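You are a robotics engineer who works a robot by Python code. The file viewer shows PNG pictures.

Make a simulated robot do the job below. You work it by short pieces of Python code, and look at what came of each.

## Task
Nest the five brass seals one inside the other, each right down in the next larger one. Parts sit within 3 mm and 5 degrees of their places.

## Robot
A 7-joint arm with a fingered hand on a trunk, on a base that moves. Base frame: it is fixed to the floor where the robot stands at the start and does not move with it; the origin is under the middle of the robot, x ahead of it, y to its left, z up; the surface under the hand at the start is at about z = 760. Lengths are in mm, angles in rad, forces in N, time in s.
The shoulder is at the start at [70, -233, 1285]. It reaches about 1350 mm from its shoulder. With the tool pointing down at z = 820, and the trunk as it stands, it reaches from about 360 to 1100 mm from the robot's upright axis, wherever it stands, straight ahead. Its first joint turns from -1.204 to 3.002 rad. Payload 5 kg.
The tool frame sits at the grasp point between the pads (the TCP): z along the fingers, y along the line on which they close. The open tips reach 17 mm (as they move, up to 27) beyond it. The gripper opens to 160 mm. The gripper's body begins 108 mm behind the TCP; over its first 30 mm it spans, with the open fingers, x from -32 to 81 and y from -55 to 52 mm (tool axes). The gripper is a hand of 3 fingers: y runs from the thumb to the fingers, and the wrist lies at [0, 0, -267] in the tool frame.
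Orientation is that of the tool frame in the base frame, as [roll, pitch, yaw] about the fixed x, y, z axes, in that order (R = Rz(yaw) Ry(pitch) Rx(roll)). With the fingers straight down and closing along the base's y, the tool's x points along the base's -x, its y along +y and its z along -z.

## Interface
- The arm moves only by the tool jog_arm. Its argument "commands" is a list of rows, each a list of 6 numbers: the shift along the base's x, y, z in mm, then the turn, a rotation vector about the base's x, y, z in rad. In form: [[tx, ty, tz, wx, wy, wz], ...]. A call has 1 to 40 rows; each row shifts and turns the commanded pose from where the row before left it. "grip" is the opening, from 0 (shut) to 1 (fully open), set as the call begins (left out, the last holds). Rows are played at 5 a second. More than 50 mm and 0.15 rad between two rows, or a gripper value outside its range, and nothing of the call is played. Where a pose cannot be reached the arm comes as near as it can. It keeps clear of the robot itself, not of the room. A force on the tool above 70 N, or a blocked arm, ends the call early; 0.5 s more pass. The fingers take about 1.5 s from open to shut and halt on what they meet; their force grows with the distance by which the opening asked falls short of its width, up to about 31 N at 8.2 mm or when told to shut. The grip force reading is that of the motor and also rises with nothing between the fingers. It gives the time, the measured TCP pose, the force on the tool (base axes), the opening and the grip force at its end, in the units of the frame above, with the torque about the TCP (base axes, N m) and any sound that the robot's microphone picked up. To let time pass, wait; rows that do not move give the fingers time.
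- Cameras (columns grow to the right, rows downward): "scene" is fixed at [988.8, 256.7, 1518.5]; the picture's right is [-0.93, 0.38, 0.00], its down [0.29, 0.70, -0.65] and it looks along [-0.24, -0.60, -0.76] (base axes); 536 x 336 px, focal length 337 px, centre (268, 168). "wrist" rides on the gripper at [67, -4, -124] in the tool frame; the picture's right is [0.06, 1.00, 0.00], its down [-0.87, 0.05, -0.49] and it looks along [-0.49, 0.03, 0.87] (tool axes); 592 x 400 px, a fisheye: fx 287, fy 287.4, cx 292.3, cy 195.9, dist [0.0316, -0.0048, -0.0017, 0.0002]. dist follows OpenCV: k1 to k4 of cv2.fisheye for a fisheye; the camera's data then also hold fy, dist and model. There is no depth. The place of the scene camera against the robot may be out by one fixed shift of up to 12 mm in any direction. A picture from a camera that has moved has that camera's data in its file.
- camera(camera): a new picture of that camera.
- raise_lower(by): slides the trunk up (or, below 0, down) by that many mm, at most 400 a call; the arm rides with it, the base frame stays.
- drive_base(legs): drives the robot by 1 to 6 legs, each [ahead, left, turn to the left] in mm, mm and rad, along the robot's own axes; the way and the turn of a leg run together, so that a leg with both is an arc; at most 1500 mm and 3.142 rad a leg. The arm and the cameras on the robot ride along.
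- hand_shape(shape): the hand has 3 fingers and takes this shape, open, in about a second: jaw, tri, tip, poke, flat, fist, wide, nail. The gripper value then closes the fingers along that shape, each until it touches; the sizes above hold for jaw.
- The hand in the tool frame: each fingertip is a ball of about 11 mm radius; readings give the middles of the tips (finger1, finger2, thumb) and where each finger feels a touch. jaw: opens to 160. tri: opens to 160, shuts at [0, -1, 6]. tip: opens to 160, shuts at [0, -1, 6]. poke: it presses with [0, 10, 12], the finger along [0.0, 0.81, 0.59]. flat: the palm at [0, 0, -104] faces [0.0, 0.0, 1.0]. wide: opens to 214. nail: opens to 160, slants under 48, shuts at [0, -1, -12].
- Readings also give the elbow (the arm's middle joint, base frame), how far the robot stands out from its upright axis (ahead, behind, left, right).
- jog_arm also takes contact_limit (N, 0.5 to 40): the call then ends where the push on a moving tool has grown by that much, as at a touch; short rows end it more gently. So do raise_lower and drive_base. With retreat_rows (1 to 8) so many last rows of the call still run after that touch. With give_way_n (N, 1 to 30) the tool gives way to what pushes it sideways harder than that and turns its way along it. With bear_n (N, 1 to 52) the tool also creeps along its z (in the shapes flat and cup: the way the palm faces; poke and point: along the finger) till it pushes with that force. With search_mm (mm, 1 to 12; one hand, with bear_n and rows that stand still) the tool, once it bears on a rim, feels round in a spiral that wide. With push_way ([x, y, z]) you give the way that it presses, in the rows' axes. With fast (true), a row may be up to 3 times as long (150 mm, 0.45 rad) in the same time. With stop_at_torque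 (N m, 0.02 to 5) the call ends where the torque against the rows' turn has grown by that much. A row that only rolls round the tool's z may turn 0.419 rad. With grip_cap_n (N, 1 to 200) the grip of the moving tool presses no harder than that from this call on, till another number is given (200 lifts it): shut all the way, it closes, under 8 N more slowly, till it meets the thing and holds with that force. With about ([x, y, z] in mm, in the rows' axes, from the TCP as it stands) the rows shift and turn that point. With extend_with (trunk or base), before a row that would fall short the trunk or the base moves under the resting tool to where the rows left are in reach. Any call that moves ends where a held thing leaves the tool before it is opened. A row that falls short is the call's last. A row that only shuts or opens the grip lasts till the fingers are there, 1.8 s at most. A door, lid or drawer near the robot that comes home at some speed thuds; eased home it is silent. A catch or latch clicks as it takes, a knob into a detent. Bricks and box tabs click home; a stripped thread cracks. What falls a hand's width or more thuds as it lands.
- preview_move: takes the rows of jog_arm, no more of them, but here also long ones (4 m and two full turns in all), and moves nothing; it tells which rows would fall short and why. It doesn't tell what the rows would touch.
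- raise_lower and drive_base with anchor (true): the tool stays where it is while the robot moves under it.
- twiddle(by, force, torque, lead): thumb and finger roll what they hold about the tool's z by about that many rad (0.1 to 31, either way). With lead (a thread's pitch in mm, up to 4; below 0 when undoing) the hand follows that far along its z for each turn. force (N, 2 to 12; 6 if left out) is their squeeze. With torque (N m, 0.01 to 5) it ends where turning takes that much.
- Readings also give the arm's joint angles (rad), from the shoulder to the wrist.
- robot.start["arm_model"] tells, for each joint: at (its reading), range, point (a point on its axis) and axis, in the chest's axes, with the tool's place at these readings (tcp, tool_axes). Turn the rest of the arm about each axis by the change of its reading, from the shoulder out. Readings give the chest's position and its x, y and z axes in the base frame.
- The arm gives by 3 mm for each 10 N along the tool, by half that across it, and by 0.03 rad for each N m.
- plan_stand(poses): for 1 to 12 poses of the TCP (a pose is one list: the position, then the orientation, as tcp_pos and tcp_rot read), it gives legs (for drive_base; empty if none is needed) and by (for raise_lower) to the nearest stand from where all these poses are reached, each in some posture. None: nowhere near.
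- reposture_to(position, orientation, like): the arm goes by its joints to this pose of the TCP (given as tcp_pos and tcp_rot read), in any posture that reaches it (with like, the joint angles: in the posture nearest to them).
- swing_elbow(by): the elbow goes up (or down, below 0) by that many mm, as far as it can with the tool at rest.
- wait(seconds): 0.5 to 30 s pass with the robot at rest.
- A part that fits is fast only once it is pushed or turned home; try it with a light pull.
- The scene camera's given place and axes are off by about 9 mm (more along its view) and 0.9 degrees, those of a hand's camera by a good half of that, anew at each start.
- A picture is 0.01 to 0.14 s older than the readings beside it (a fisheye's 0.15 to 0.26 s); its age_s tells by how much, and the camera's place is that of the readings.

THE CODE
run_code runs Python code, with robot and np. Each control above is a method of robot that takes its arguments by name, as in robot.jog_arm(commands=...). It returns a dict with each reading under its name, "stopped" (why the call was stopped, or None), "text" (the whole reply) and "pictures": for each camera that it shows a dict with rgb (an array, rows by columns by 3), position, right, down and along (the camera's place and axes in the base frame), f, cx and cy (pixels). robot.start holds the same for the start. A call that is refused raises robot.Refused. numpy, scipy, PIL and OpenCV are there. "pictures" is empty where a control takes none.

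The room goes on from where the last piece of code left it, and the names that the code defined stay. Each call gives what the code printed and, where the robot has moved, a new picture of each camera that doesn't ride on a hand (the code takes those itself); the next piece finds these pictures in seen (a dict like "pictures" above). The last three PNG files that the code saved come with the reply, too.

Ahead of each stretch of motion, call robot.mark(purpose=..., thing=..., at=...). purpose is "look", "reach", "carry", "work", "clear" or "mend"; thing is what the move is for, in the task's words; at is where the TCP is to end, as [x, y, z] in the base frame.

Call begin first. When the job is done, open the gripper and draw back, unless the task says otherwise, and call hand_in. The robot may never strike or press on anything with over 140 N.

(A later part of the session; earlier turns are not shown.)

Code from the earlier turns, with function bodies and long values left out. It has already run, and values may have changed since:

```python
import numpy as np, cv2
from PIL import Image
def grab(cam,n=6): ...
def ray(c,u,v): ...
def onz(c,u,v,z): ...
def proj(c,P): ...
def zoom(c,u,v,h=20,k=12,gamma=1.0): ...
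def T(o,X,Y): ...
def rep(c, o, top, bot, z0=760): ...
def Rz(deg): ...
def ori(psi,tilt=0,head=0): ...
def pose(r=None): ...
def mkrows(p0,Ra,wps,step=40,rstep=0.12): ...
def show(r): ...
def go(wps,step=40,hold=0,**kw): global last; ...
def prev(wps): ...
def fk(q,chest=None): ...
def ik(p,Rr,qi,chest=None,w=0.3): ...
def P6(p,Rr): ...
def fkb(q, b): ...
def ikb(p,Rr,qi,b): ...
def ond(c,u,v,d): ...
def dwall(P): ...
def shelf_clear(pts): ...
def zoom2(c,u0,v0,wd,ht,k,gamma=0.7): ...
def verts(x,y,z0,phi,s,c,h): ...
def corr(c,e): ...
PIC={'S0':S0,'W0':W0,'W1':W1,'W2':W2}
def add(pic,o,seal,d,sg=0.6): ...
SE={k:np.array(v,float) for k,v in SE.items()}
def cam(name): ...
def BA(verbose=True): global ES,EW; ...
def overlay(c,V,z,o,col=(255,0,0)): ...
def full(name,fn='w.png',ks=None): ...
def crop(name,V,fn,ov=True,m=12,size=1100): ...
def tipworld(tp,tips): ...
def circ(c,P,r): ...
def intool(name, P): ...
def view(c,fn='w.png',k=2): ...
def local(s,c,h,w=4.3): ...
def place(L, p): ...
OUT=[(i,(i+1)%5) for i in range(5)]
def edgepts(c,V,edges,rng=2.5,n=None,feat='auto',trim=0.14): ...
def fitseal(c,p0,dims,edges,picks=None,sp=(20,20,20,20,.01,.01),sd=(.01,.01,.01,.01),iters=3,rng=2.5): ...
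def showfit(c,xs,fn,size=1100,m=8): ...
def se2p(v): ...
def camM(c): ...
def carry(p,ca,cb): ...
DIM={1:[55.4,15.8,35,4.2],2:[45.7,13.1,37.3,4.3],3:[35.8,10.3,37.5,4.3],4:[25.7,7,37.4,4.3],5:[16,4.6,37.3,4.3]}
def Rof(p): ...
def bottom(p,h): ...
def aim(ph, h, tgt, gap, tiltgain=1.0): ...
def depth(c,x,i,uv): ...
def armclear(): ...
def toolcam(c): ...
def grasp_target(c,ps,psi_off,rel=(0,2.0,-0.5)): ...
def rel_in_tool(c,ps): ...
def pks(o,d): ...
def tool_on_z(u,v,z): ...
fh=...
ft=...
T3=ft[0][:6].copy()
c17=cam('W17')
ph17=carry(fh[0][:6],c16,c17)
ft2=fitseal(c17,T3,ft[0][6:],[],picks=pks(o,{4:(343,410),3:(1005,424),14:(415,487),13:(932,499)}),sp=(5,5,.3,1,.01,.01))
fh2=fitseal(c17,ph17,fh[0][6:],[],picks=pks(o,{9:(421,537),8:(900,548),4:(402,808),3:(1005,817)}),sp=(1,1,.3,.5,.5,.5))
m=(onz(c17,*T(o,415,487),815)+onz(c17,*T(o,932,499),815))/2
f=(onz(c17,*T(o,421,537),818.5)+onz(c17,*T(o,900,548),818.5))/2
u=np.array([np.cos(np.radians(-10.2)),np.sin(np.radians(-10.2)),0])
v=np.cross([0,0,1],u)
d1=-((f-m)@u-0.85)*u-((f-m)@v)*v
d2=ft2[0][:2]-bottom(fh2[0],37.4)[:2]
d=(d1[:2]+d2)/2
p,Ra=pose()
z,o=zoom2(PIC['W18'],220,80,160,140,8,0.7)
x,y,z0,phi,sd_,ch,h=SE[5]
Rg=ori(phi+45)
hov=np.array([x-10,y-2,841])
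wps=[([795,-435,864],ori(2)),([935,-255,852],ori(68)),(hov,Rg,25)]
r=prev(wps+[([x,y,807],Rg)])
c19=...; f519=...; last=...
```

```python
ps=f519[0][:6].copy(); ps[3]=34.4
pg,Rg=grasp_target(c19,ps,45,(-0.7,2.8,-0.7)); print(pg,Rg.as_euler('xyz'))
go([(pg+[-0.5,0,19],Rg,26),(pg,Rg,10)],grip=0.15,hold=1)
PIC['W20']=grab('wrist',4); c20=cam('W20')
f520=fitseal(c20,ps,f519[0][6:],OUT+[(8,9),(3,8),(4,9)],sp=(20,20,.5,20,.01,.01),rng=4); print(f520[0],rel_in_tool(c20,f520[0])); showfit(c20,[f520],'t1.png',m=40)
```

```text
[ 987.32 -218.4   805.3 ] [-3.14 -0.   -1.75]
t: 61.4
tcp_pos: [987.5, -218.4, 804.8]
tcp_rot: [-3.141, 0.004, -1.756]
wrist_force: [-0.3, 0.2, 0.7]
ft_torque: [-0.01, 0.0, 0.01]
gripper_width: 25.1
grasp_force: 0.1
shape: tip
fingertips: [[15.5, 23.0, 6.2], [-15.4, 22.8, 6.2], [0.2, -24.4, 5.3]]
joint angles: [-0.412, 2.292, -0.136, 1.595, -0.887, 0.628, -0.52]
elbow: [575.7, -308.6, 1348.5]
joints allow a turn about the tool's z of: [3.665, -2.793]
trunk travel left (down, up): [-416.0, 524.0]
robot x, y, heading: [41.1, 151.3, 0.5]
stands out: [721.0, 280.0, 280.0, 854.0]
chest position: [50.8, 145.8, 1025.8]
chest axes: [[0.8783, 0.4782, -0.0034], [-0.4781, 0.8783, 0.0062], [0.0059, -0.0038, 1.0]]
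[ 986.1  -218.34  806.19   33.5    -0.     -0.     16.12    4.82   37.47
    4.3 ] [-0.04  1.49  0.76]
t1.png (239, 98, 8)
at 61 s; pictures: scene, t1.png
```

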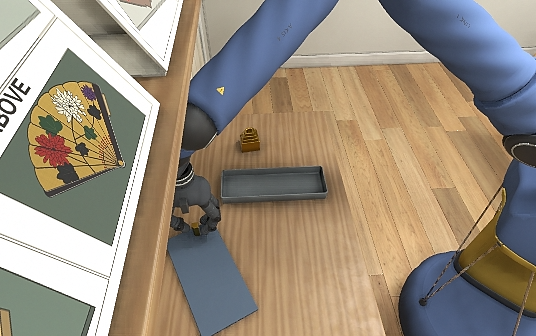

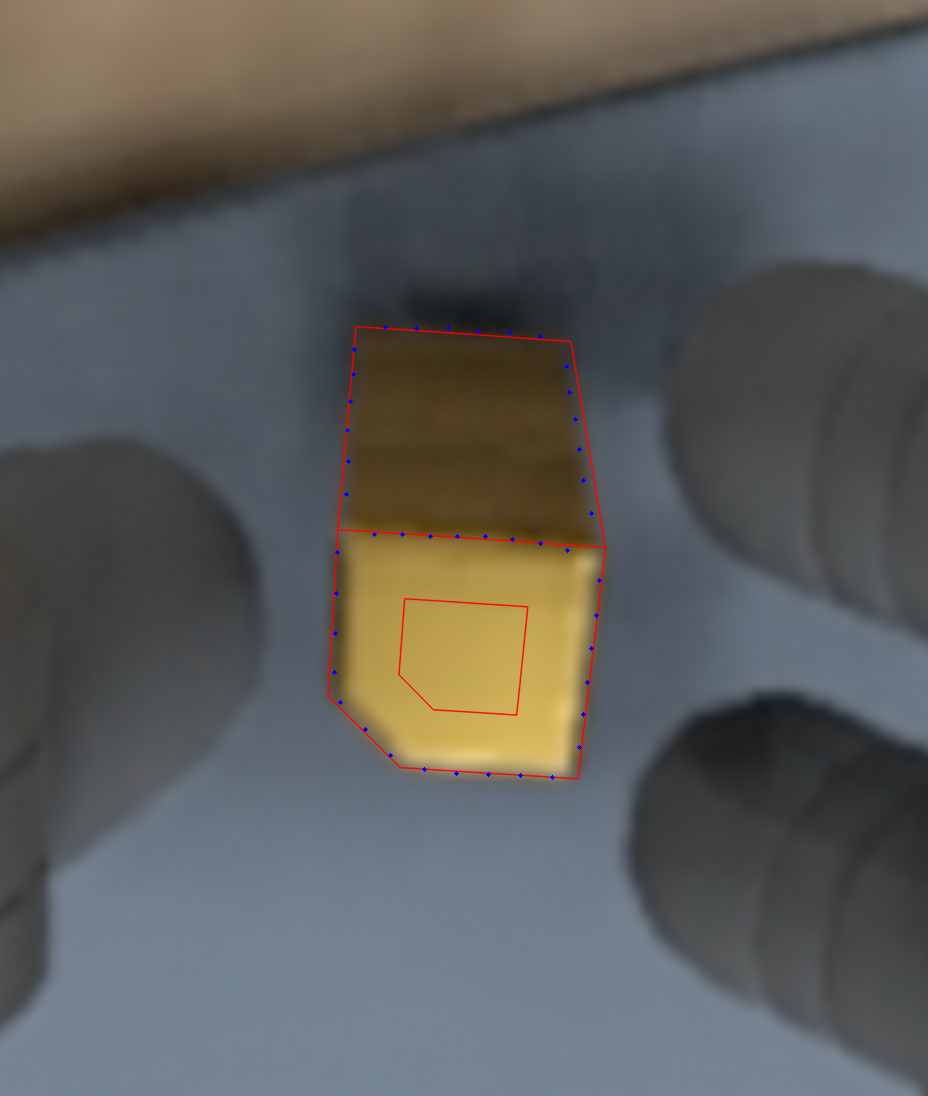

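```python
o=(239,98,8)
a1=tool_on_z(*T(o,665,425),6.2); a2=tool_on_z(*T(o,627,845),6.2); a3=tool_on_z(*T(o,263,610),4.8); print(a1,a2,a3)
for zz in (-1,0,1): print(zz,np.mean([tool_on_z(*T(o,*p),zz) for p in [(338,530),(605,547),(578,779),(328,765)]],0))
p,Ra=pose()
d=Ra.apply([0.9,-1.0,0.8]); print(d)
last=robot.jog_arm(commands=[[float(d[0]),float(d[1]),float(d[2]),0,0,0],[0]*6]); show(last)
last=robot.jog_arm(commands=[[0]*6],grip=0.0,grip_cap_n=7.5); print(last['text'])
PIC['G8']=grab('wrist',4); cg=cam('G8')
p0=carry(f520[0][:6],c20,cg)
z,o=zoom2(cg,239,98,116,137,8,0.7); Image.fromarray(z).save('t1.png')
```

```text
[13.89 13.24  6.2 ] [-16.26  13.8    6.2 ] [  0.56 -10.99   4.8 ]
-1 [ 0.78  1.5  -1.  ]
0 [ 0.27  1.54 -0.  ]
1 [-0.23  1.59  1.  ]
[ 0.82 -1.07 -0.8 ]
stopped None | t 62.0 | tcp_pos [987.5, -220.2, 804.1] | tcp_rot [-3.14, 0.008, -1.754] | wrist_force [-0.5, 0.2, 0.0] | ft_torque [0.03, 0.01, -0.01] | gripper_width 26.2 | grasp_force 0.0 | fingertips [[15.5, 23.0, 6.2], [-15.4, 22.8, 6.2], [0.2, -24.4, 5.3]] | joint angles [-0.412, 2.29, -0.136, 1.595, -0.885, 0.628, -0.52] | elbow [581.6, -310.3, 1349.6] | 
t: 63.2
tcp_pos: [987.7, -220.2, 803.9]
tcp_rot: [-3.14, 0.008, -1.754]
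wrist_force: [-0.7, -0.6, 0.1]
mean force: [-0.1, 0.02, 0.11]
ft_torque: [-0.01, 0.01, -0.01]
gripper_width: 11.1
grasp_force: 7.4
shape: tip
fingertips: [[15.4, 12.7, 5.5], [-15.8, 16.0, 6.3], [0.3, -15.5, 4.2]]
touch: [[6.4, 11.1, 6.2], [-10.0, 8.9, 6.1], [-0.9, -6.1, 4.0]]
joint angles: [-0.412, 2.29, -0.136, 1.595, -0.885, 0.628, -0.52]
elbow: [579.5, -310.1, 1349.6]
joints allow a turn about the tool's z of: [3.665, -2.793]
trunk travel left (down, up): [-416.0, 524.0]
robot x, y, heading: [41.1, 151.3, 0.5]
stands out: [717.0, 280.0, 280.0, 855.0]
chest position: [50.7, 145.8, 1025.8]
chest axes: [[0.8783, 0.4782, -0.0033], [-0.4781, 0.8783, 0.0061], [0.0058, -0.0038, 1.0]]
at 63 s; pictures: scene, t1.png
```

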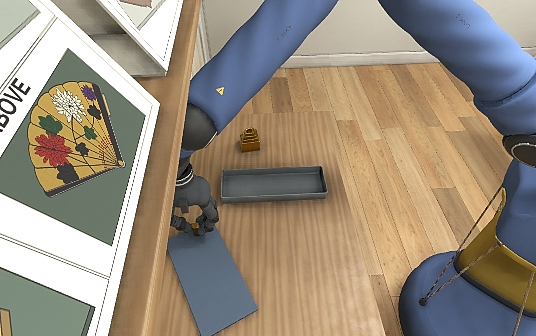

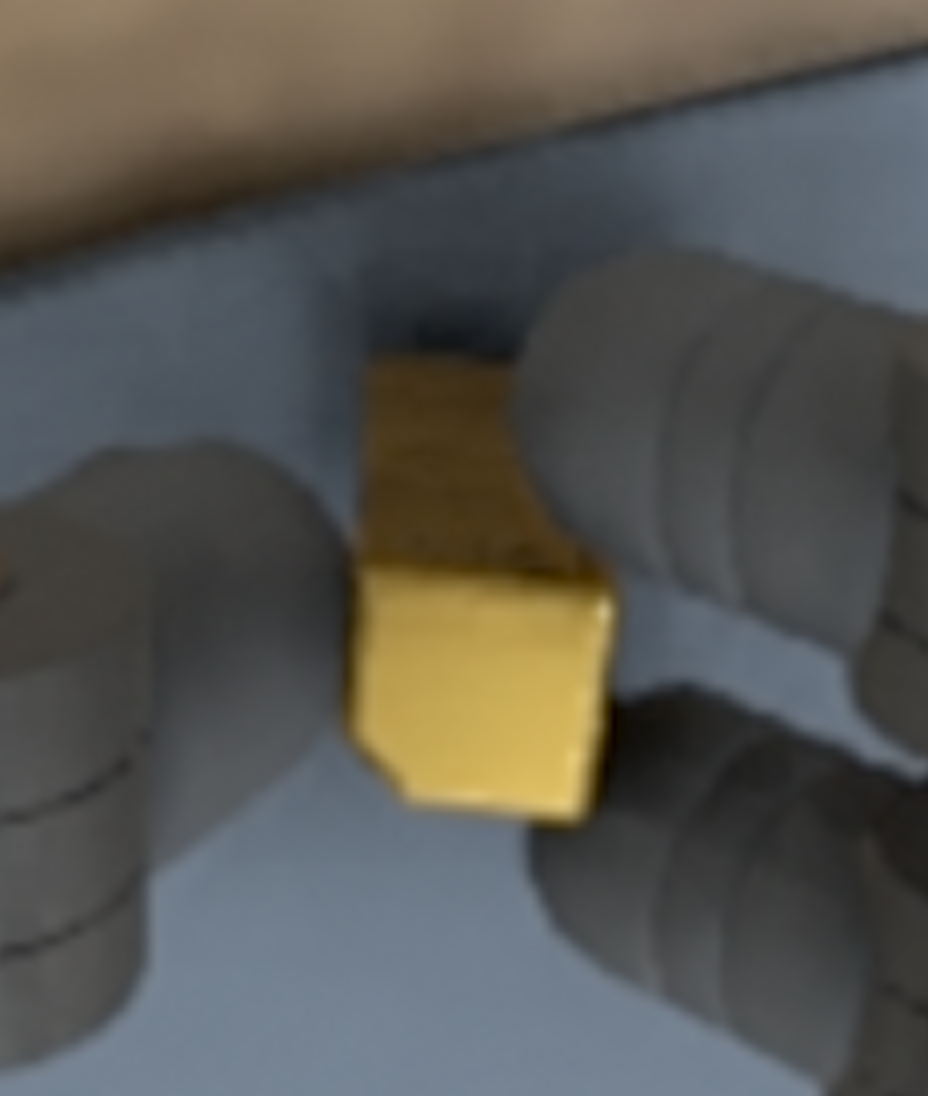

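```python
robot.mark(purpose='carry',thing='smallest brass seal',at=[756.,-474.,838.])
p,Rg=pose()
go([(p+[0,0,10],Rg,6)],hold=1)
PIC['G9']=grab('wrist',4)
z,o=zoom2(PIC['G9'],239,98,116,137,8,0.7); Image.fromarray(z).save('t1.png')
```

```text
t: 64.3
tcp_pos: [988.7, -219.2, 816.6]
tcp_rot: [-3.14, 0.008, -1.754]
wrist_force: [-0.9, 0.0, -0.9]
ft_torque: [0.0, 0.03, 0.04]
gripper_width: 9.8
grasp_force: 7.6
shape: tip
fingertips: [[15.2, 10.9, 6.4], [-15.8, 16.0, 6.3], [-0.7, -15.0, 4.1]]
touch: [[5.9, 10.2, 5.8], [-9.5, 9.7, 6.6], [-0.8, -4.8, 4.0]]
joint angles: [-0.401, 2.299, -0.14, 1.592, -0.892, 0.641, -0.525]
elbow: [576.9, -308.2, 1351.5]
joints allow a turn about the tool's z of: [3.665, -2.793]
trunk travel left (down, up): [-416.0, 524.0]
robot x, y, heading: [41.1, 151.3, 0.5]
stands out: [717.0, 280.0, 280.0, 855.0]
chest position: [50.7, 145.8, 1025.8]
chest axes: [[0.8783, 0.4782, -0.0033], [-0.4781, 0.8783, 0.0061], [0.0058, -0.0038, 1.0]]
at 64 s; pictures: scene, t1.png
```

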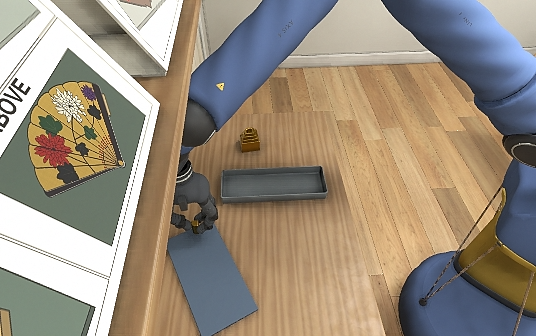

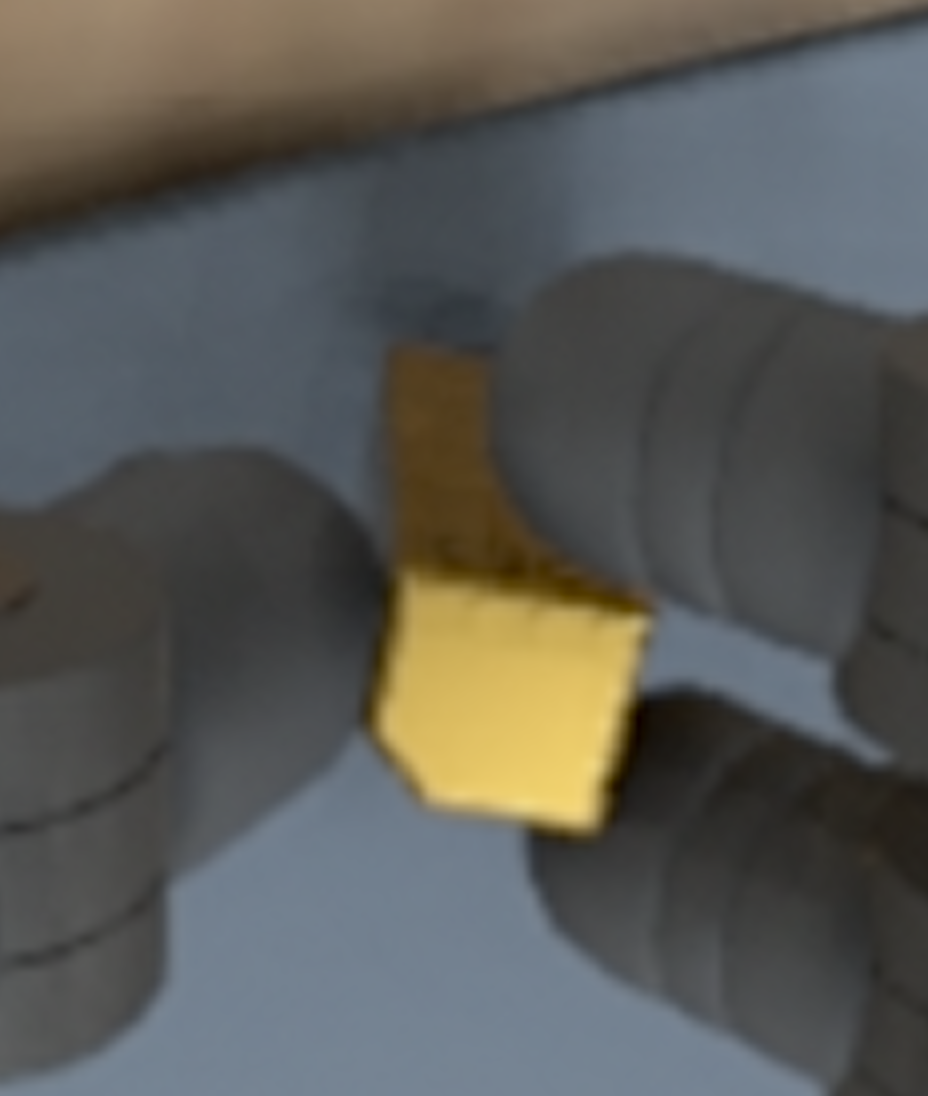

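```python
last=robot.wait(seconds=1.0); print(last['text'])
PIC['G10']=grab('wrist',4)
z,o=zoom2(PIC['G10'],239,98,116,137,8,0.7); Image.fromarray(z).save('t1.png')
print(np.abs(PIC['G10']['rgb']-PIC['G9']['rgb'])[130:210,275:330].mean())
```

```text
t: 65.3
tcp_pos: [988.7, -219.1, 816.7]
tcp_rot: [-3.138, 0.008, -1.754]
wrist_force: [0.0, -0.5, 0.0]
mean force: [0.23, -0.36, -0.84]
ft_torque: [-0.01, -0.04, -0.01]
gripper_width: 9.9
grasp_force: 7.3
shape: tip
fingertips: [[15.2, 10.9, 6.4], [-15.8, 16.0, 6.3], [-0.7, -15.0, 4.1]]
touch: [[5.8, 10.2, 6.3], [-10.2, 9.0, 6.1], [-0.8, -5.4, 3.9]]
joint angles: [-0.401, 2.299, -0.14, 1.592, -0.892, 0.641, -0.525]
elbow: [576.9, -308.2, 1351.5]
trunk travel left (down, up): [-416.0, 524.0]
robot x, y, heading: [41.1, 151.3, 0.5]
stands out: [717.0, 280.0, 280.0, 855.0]
chest position: [50.7, 145.9, 1025.8]
chest axes: [[0.8783, 0.4782, -0.0032], [-0.4781, 0.8783, 0.0061], [0.0058, -0.0038, 1.0]]
3.9030871212121214
at 65 s; pictures: scene, t1.png
```

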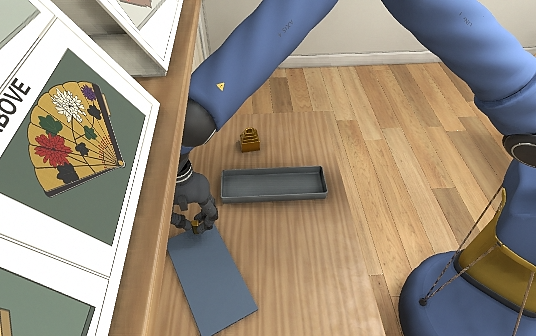

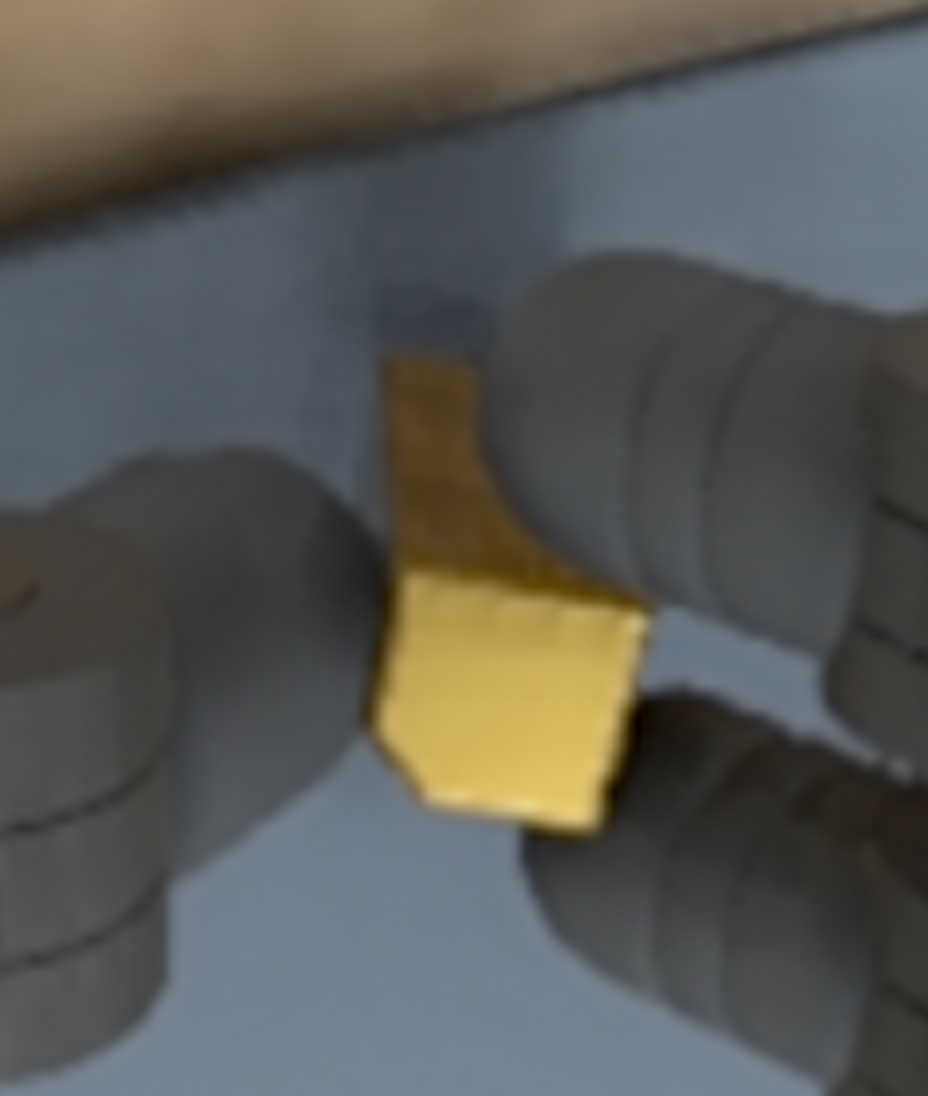

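```python
last=robot.wait(seconds=1.5); print(last['gripper_width'],last['grasp_force'],last['fingertips'],last['touch'])
PIC['G11']=grab('wrist',6)
z1,o=zoom2(PIC['G10'],270,130,65,85,10,0.7); z2,o=zoom2(PIC['G11'],270,130,65,85,10,0.7); Image.fromarray(np.hstack([z1,z2])).save('t1.png')
print(np.abs(PIC['G10']['rgb']-PIC['G11']['rgb'])[130:210,275:330].mean())
for n in ('G8','G9','G10','G11'):
    cc=cam(n); p0=carry(f520[0][:6],c20,cc) if n=='G8' else carry(fx[0][:6],cprev,cc)
    if n=='G8': p0[:3]+=toolcam(cc)[1].apply([-1.8,1,-1.2])
    if n=='G9': p0[3]-=5; p0[:3]+=toolcam(cc)[1].apply([0,1.5,0])
    fx=fitseal(cc,p0,f519[0][6:],OUT+[(9,8,0.05,0.35),(4,9)],sp=(20,20,.1,20,5,5),rng=3); cprev=cc
    print(n,fx[0][3:6],rel_in_tool(cc,fx[0]),toolcam(cc)[1].inv().apply(bottom(fx[0],37.4)-toolcam(cc)[0]))
showfit(cc,[fx],'t2.png')
```

```text
9.9 6.8 [[15.2, 10.9, 6.4], [-15.8, 16.0, 6.3], [-0.7, -15.0, 4.1]] [[6.1, 10.3, 5.9], [-10.4, 8.9, 6.6], [-0.6, -4.5, 4.0]]
1.461344696969697
G8 [31.49 -0.54 -0.13] [-2.21  2.51 -0.45] [-1.68  2.39 36.95]
G9 [27.34 -2.32 -1.36] [-2.88  4.12 -0.44] [-1.31  3.04 36.91]
G10 [27.09 -1.09 -2.15] [-2.71  4.09 -0.44] [-2.03  2.65 36.92]
G11 [27.56 -0.96 -2.1 ] [-2.67  4.11 -0.45] [-2.06  2.73 36.92]
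t2.png (275, 133, 14)
at 67 s; pictures: scene, t1.png, t2.png
```

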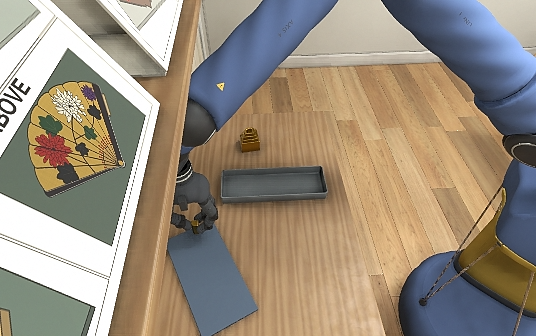

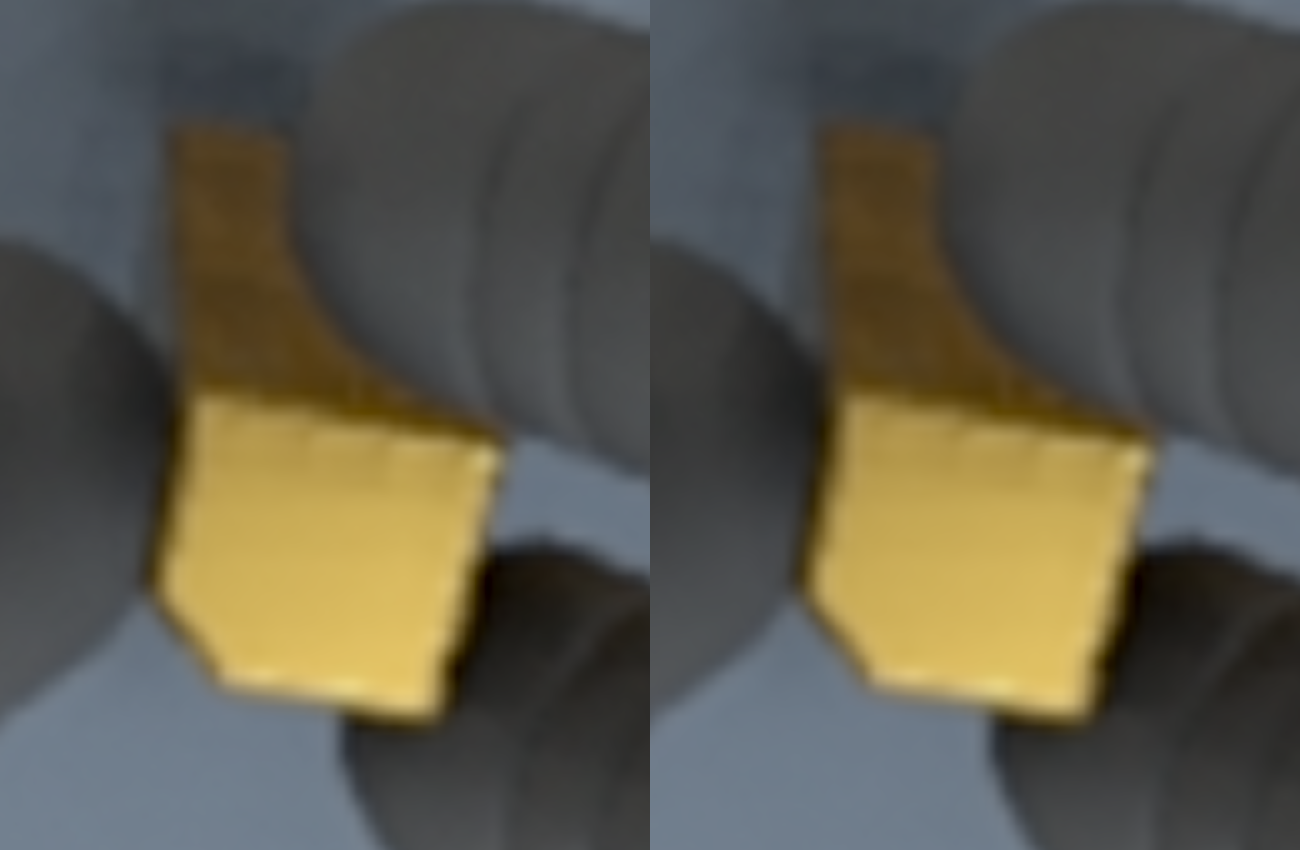

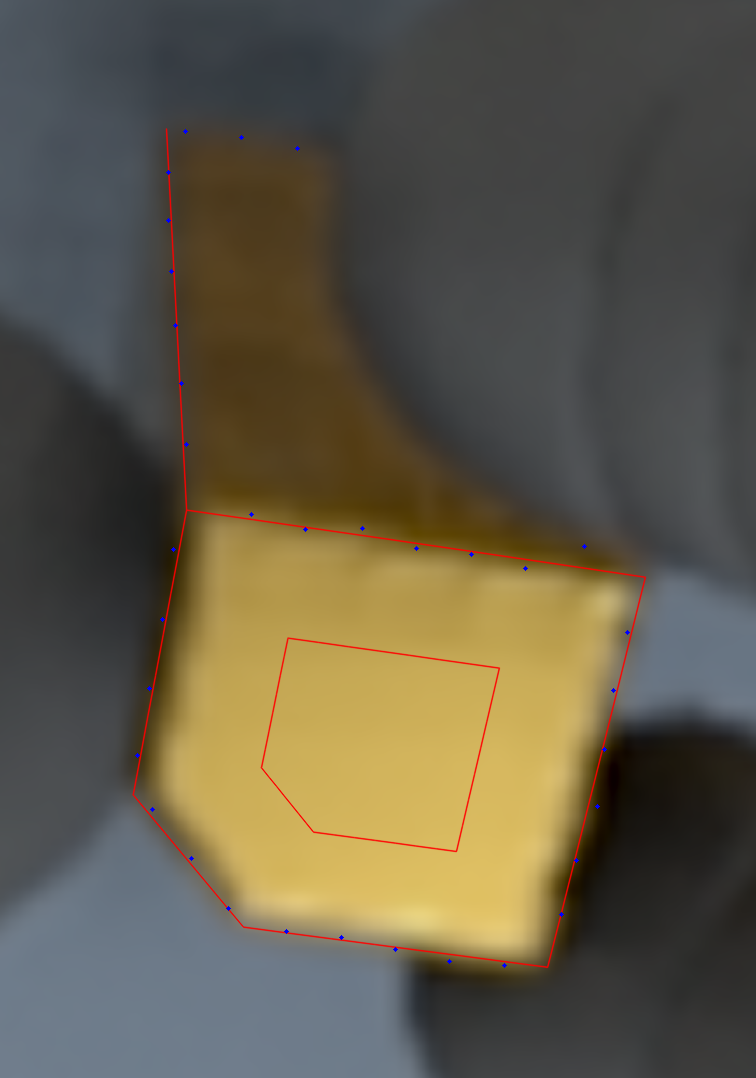

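```python
cg=cam('G11'); fg=fx
p,Rg=pose()
T4=np.array([757,-473.3,822.7,-55.2,0,0.])
pt,Rt=aim(fg[0],37.4,T4,13,0.8); print(pt,Rt.as_euler('xyz'))
pa=pt+Rt.apply([-40,0,0]); pa[2]=pt[2]; print(pa)
wps=[(p+[-22,-2,26],Rg,22),([915,-270,870],ori(60),32),([822,-440,878],ori(4),36),(pa,Rt,22)]
r=prev(wps)
if 'every row' in r['text']:
    go(wps,hold=1)
    PIC['W21']=grab('wrist',6); view(PIC['W21']); c21=cam('W21')
    DIM[5]=[16.1,4.8,37.4,4.3]
    ph=carry(fg[0][:6],cg,c21)
    fh=fitseal(c21,ph,DIM[5],OUT+[(9,8,0.05,0.35),(4,9)],sp=(20,20,.1,20,3,3),rng=3); print(ph,fh[0],rel_in_tool(c21,fh[0]),bottom(fh[0],37.4))
    showfit(c21,[fh],'t1.png')
    o=crop('W21',place(local(*DIM[1]),np.array([757,-473.3,800,-55,0,0]))[:5],'t2.png',ov=False,m=8)
```

```text
[ 755.37 -477.32  874.19] [3.11 0.03 3.08]
[ 795.29 -479.61  874.19]
every row is in reach
fingertips at the last pose, as now bent (base frame): [[780.0, -468.0, 867.0], [811.0, -465.0, 868.0], [794.0, -495.0, 869.0]]
t: 70.7
tcp_pos: [794.7, -480.2, 872.8]
tcp_rot: [3.115, 0.019, 3.08]
wrist_force: [-0.3, 0.1, -0.6]
ft_torque: [0.05, 0.01, 0.01]
gripper_width: 9.7
grasp_force: 7.1
shape: tip
fingertips: [[15.2, 10.9, 6.4], [-15.8, 16.0, 6.3], [-0.7, -15.0, 4.1]]
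touch: [[5.7, 9.4, 6.0], [-9.9, 8.9, 4.8], [-1.7, -6.5, 3.9]]
joint angles: [0.4, 2.217, -0.75, 1.698, -1.196, 0.56, 0.433]
elbow: [353.6, -475.4, 1329.4]
joints allow a turn about the tool's z of: [2.618, -3.84]
trunk travel left (down, up): [-416.0, 524.0]
robot x, y, heading: [41.1, 151.3, 0.5]
stands out: [417.0, 280.0, 280.0, 981.0]
chest position: [47.9, 144.2, 1024.7]
chest axes: [[0.8783, 0.4782, -0.0012], [-0.4781, 0.8783, 0.0067], [0.0043, -0.0053, 1.0]]
[ 798.09 -475.79  874.28  -55.05   -0.48   -0.01] [ 797.44 -475.8   874.27  -55.03   -0.71   -2.01   16.1     4.8    37.4
    4.3 ] [-2.01  4.06 -0.46] [ 798.75 -476.27  836.9 ]
t1.png (275, 134, 14)
t2.png (248, 24, 10)
at 71 s; pictures: scene, w.png, t1.png, t2.png
```

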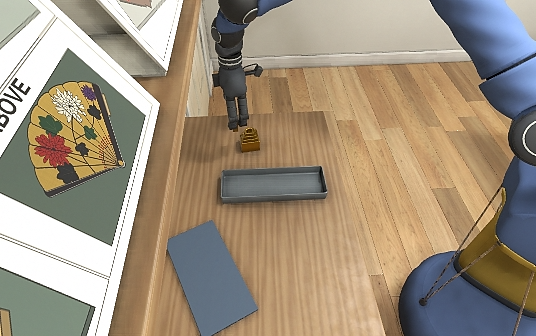

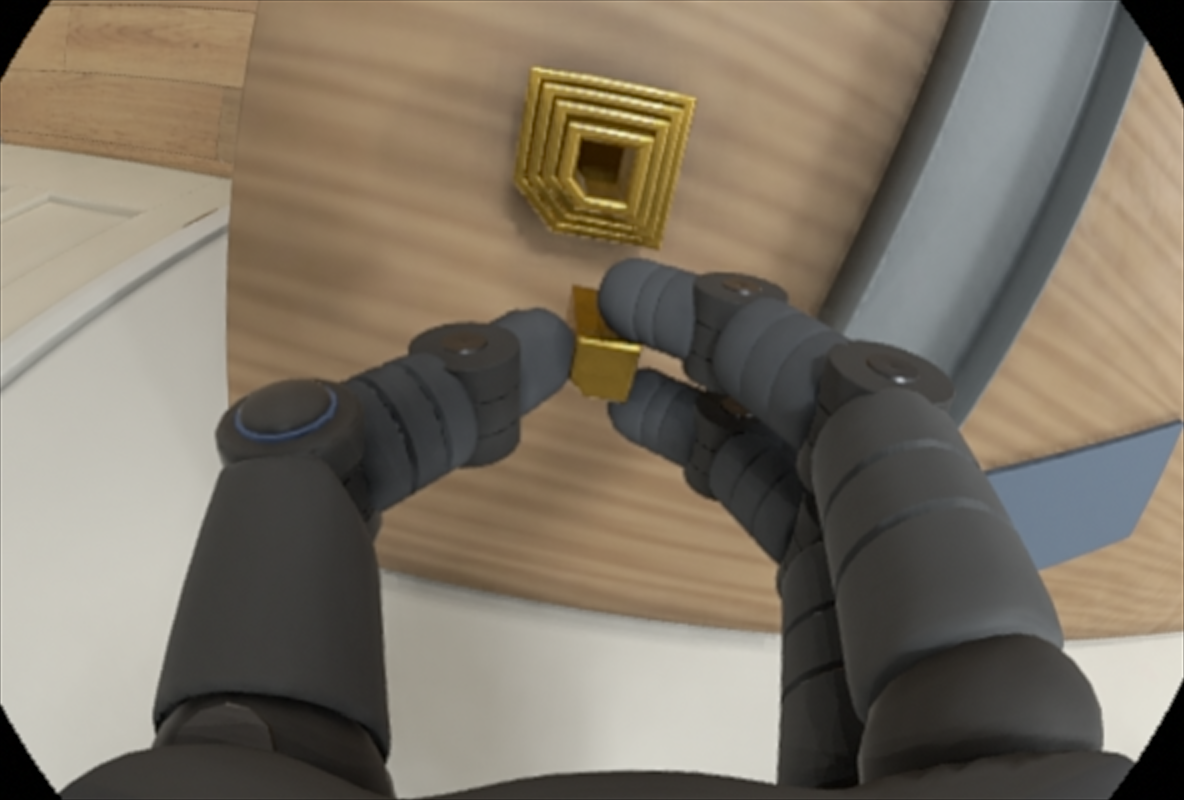

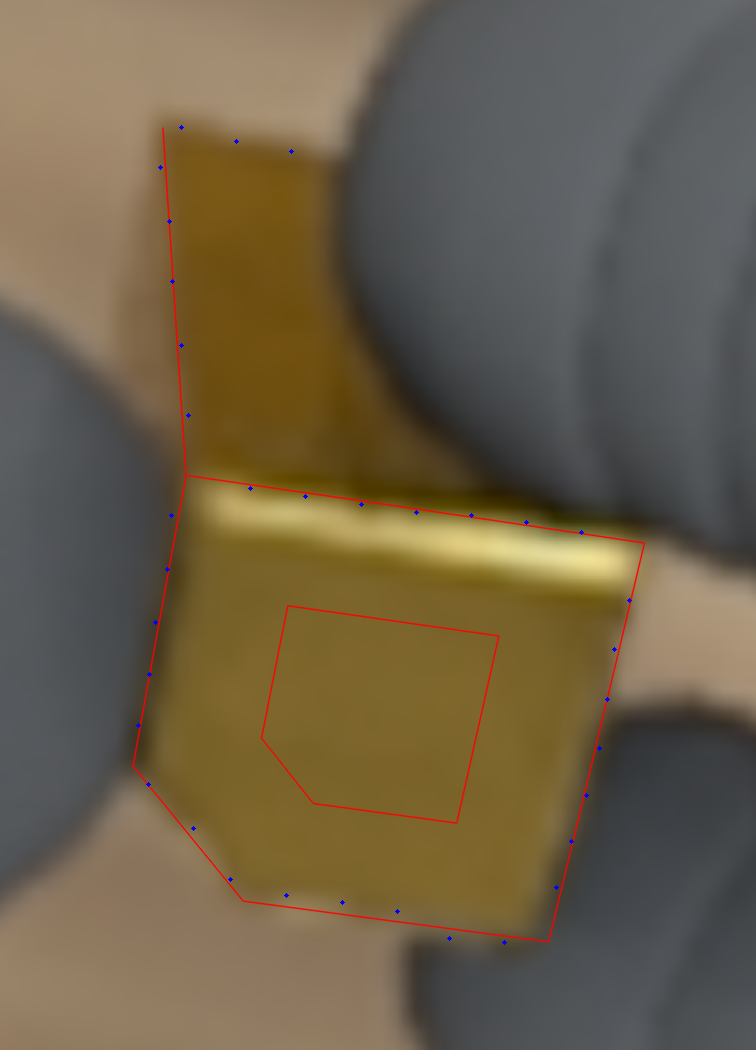

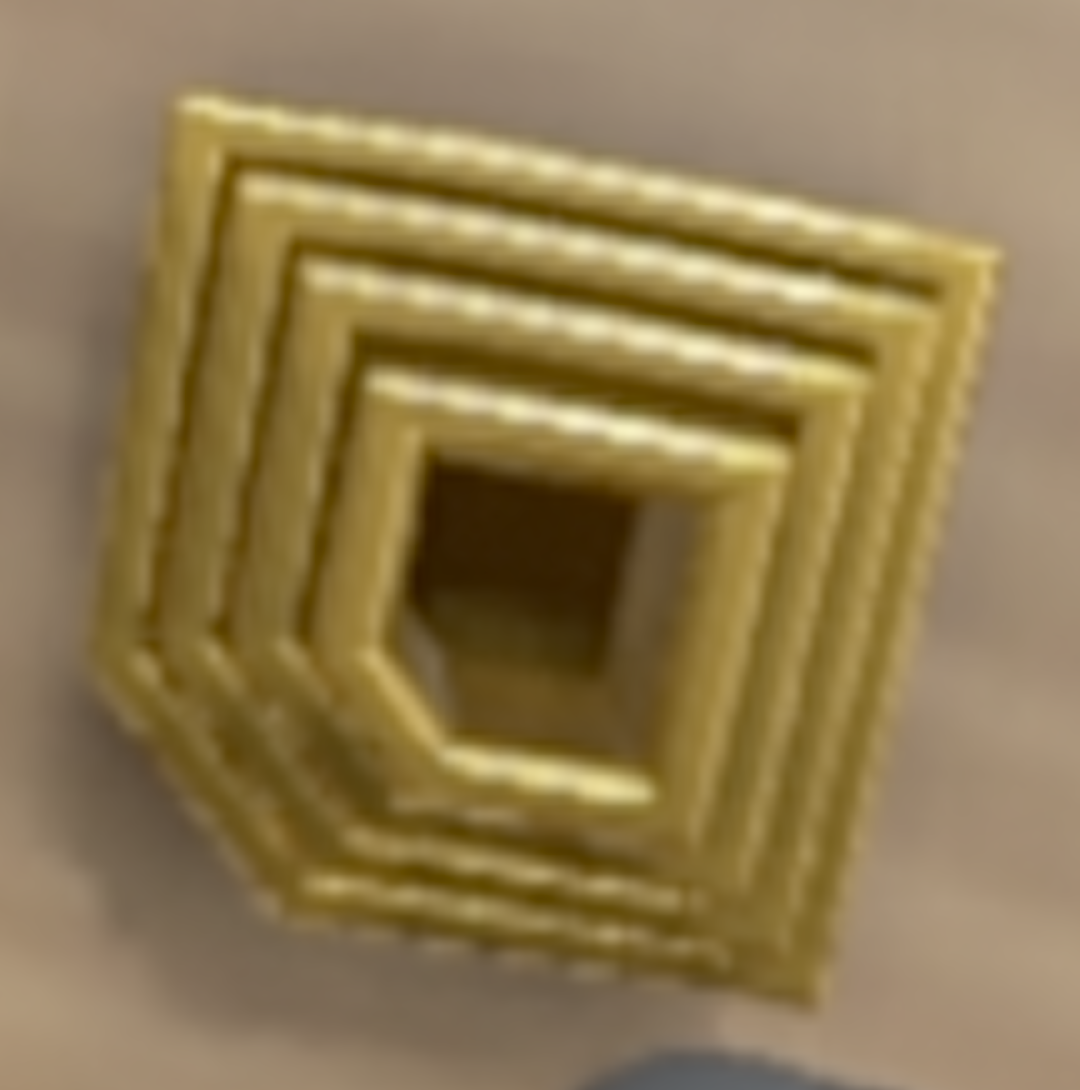

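```python
o=(248,24,10)
ft=fitseal(c21,T4,DIM[4],[],picks=pks(o,{14:(425,450),13:(712,497),12:(655,780),11:(452,742),10:(380,648),4:(362,365),3:(792,447)}),sp=(5,5,1,3,.01,.01),sd=(.2,.3,.01,.2)); print(ft[0])
fo=fitseal(c21,np.r_[ft[0][:2],799.8,-55,0,0],DIM[1],[],picks=pks(o,{4:(175,88),3:(1005,247),2:(820,1010),1:(280,920),0:(88,668)}),sp=(5,5,1,3,.01,.01),sd=(.3,.3,.01,.01)); print(fo[0])
T4=ft[0][:6].copy(); T4[2]=822.7; T4[3]=(ft[0][3]+fo[0][3])/2
pt,Rt=aim(fh[0],37.4,T4,3.5,0.75); pt[:2]+=[-0.5,0.5]; print(pt,Rt.as_euler('xyz'))
go([(pt+[3,-0.5,8],Rt,22),(pt,Rt,5)],hold=1)
PIC['W22']=grab('wrist',6); c22=cam('W22')
ph22=carry(fh[0][:6],c21,c22); print(ph22,bottom(ph22,37.4))
z,o=zoom2(c22,250,105,100,100,13,0.7); Image.fromarray(z).save('t2.png')
```

```text
[ 757.15 -473.22  822.86  -55.18   -0.     -0.     25.97    7.53   37.4
    4.18]
[ 757.12 -473.34  800.08  -55.21   -0.      0.     55.49   15.81   35.
    4.2 ]
[ 753.54 -476.98  862.16] [ 3.11 -0.01  3.08]
t: 71.9
tcp_pos: [754.0, -476.9, 862.6]
tcp_rot: [3.102, -0.008, 3.081]
wrist_force: [0.5, -0.1, 0.0]
ft_torque: [0.01, -0.02, 0.0]
gripper_width: 9.7
grasp_force: 7.5
shape: tip
fingertips: [[15.2, 10.9, 6.4], [-15.8, 16.0, 6.3], [-0.7, -15.0, 4.1]]
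touch: [[5.6, 9.6, 5.9], [-9.9, 8.5, 4.2], [-2.5, -5.9, 3.9]]
joint angles: [0.473, 2.246, -0.827, 1.775, -1.189, 0.56, 0.445]
elbow: [321.0, -481.3, 1329.4]
joints allow a turn about the tool's z of: [2.618, -3.665]
trunk travel left (down, up): [-416.0, 524.0]
robot x, y, heading: [41.1, 151.3, 0.5]
stands out: [382.0, 280.0, 280.0, 960.0]
chest position: [47.5, 144.1, 1024.7]
chest axes: [[0.8783, 0.4781, -0.0008], [-0.4781, 0.8783, 0.0066], [0.0039, -0.0054, 1.0]]
[ 755.54 -473.6   863.34  -55.14    0.14   -0.56] [ 755.91 -473.51  825.94]
at 72 s; pictures: scene, t2.png
```

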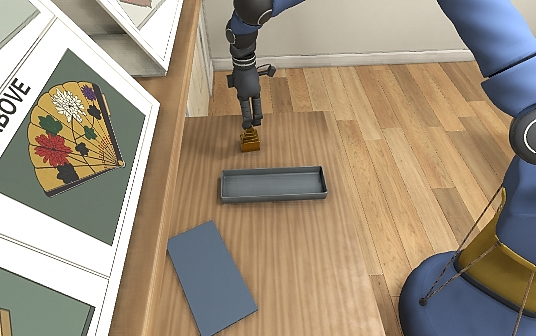

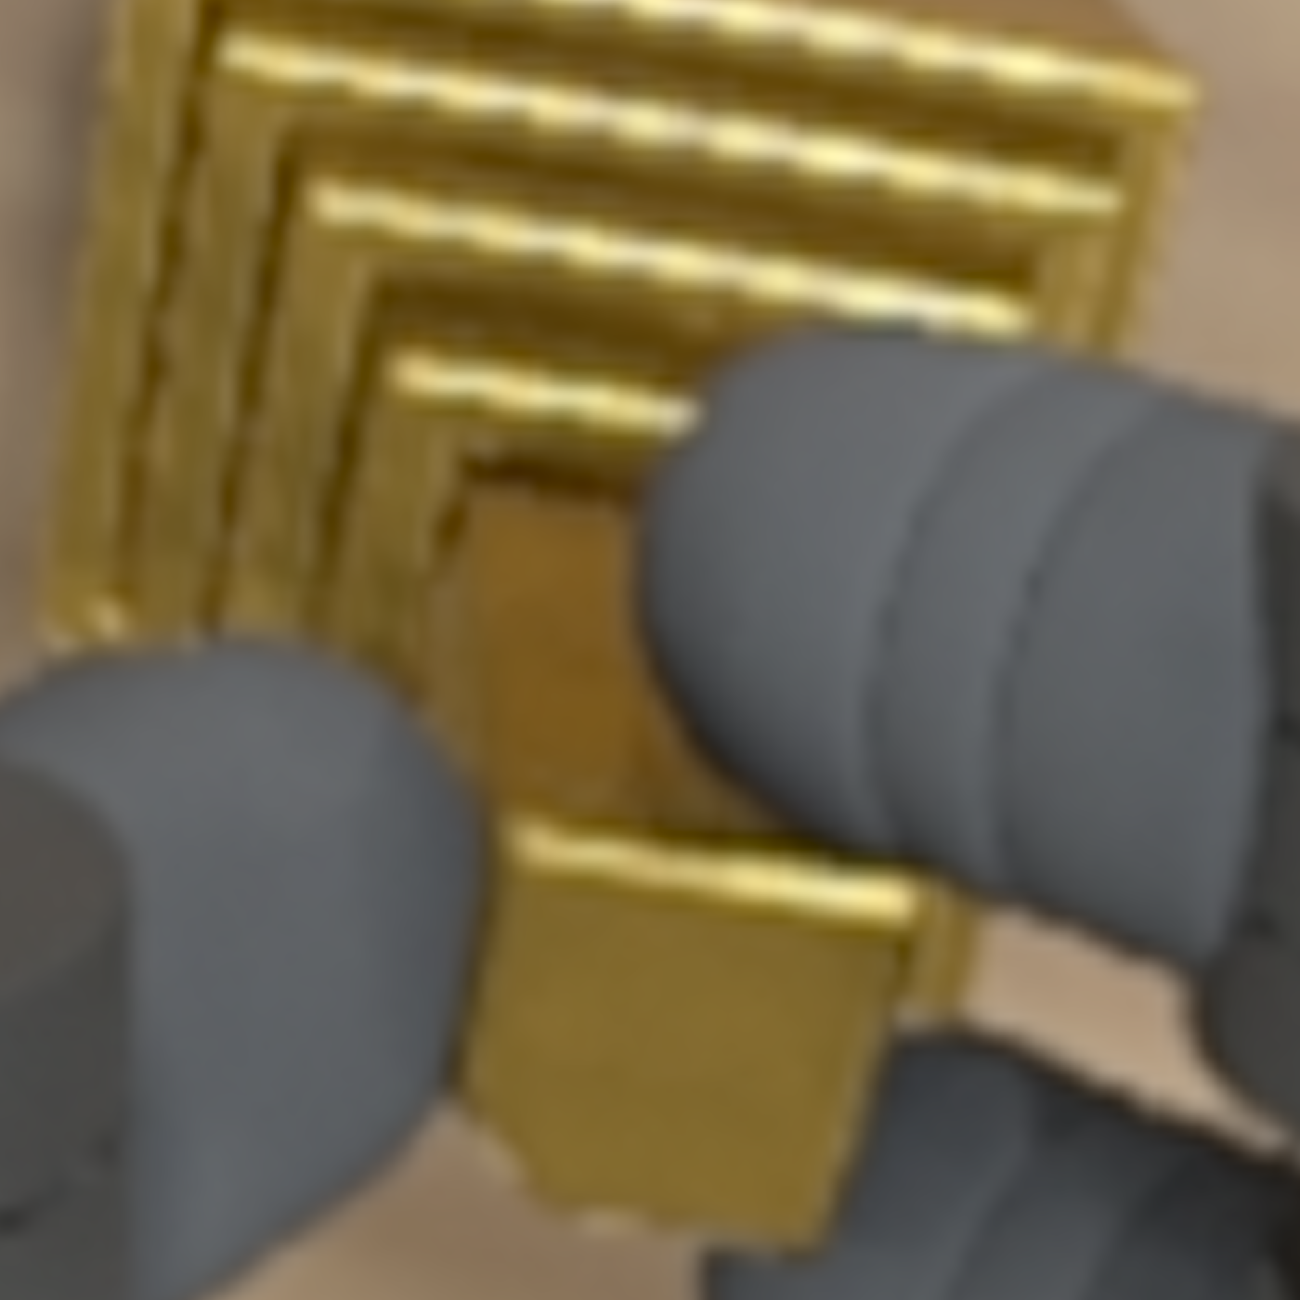

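```python
o=(250,105,13)
ft2=fitseal(c22,T4,ft[0][6:],[],picks=pks(o,{4:(385,347),14:(463,450)}),sp=(5,5,.1,.1,.01,.01)); print(ft2[0])
f32=fitseal(c22,np.r_[T4[:2],815,T4[3:]],DIM[3],[],picks=pks(o,{4:(307,177),3:(1035,295)}),sp=(5,5,.3,1,.01,.01)); print(f32[0])
fh2=fitseal(c22,ph22,DIM[5],[],picks=pks(o,{9:(470,482),4:(500,812),3:(928,875),2:(820,1255)}),sp=(1,1,.1,.5,1,1)); print(fh2[0],bottom(fh2[0],37.4))
m=onz(c22,*T(o,463,450),822.7); f=onz(c22,*T(o,470,482),826)
print((f-m)@u,(f-m)@v)
d1=-((f-m)@u-0.8)*u-((f-m)@v-0.8)*v; d2=ft2[0][:2]-bottom(fh2[0],37.4)[:2]; print(d1,d2)
d=(d1[:2]+d2)/2
if np.linalg.norm(d)<2:
    rows=[[float(d[0]),float(d[1]),-1,0,0,0],[0,0,-1.5,0,0,0],[0,0,-1.5,0,0,0],[0,0,-2,0,0,0]]+[[0,0,-3.5,0,0,0]]*5+[[0,0,-2,0,0,0]]*2
    last=robot.jog_arm(commands=rows,contact_limit=2.5); print(last['text'])
    PIC['G12']=grab('wrist',4)
    z,o=zoom2(PIC['G12'],230,95,140,130,9,0.7); Image.fromarray(z).save('t2.png')
```

```text
[ 755.53 -473.49  822.7   -55.2    -0.     -0.     25.97    7.53   37.4
    4.18]
[ 754.91 -473.27  814.94  -55.1    -0.     -0.     35.9    10.6    37.3
    4.4 ]
[ 755.36 -473.71  863.35  -55.8    -0.18   -0.09   16.1     4.8    37.4
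    4.3 ] [ 755.42 -473.82  825.95]
0.40679154028718434 0.32482958572721177
[0.47 0.4  0.  ] [0.11 0.33]
t: 74.5
tcp_pos: [754.3, -476.1, 841.7]
tcp_rot: [3.102, -0.008, 3.081]
wrist_force: [0.5, 0.1, -0.1]
ft_torque: [0.0, -0.03, -0.01]
gripper_width: 9.6
grasp_force: 7.5
shape: tip
fingertips: [[15.2, 10.9, 6.4], [-15.1, 15.5, 5.0], [-0.7, -15.0, 4.1]]
touch: [[7.3, 8.4, 9.5], [-9.2, 8.9, 4.3], [-2.0, -5.3, 3.1]]
joint angles: [0.482, 2.225, -0.85, 1.785, -1.171, 0.532, 0.457]
elbow: [331.5, -488.4, 1319.7]
joints allow a turn about the tool's z of: [2.618, -3.84]
trunk travel left (down, up): [-416.0, 524.0]
robot x, y, heading: [41.1, 151.3, 0.5]
stands out: [383.0, 280.0, 280.0, 960.0]
chest position: [47.5, 144.1, 1024.7]
chest axes: [[0.8783, 0.4781, -0.0009], [-0.4781, 0.8783, 0.0066], [0.0039, -0.0054, 1.0]]
stopped in row 11: the force on the tool changed by as much as was asked; the commanded pose now lies on the row's line, as far along as the tool got
at 75 s; pictures: scene, t2.png
```

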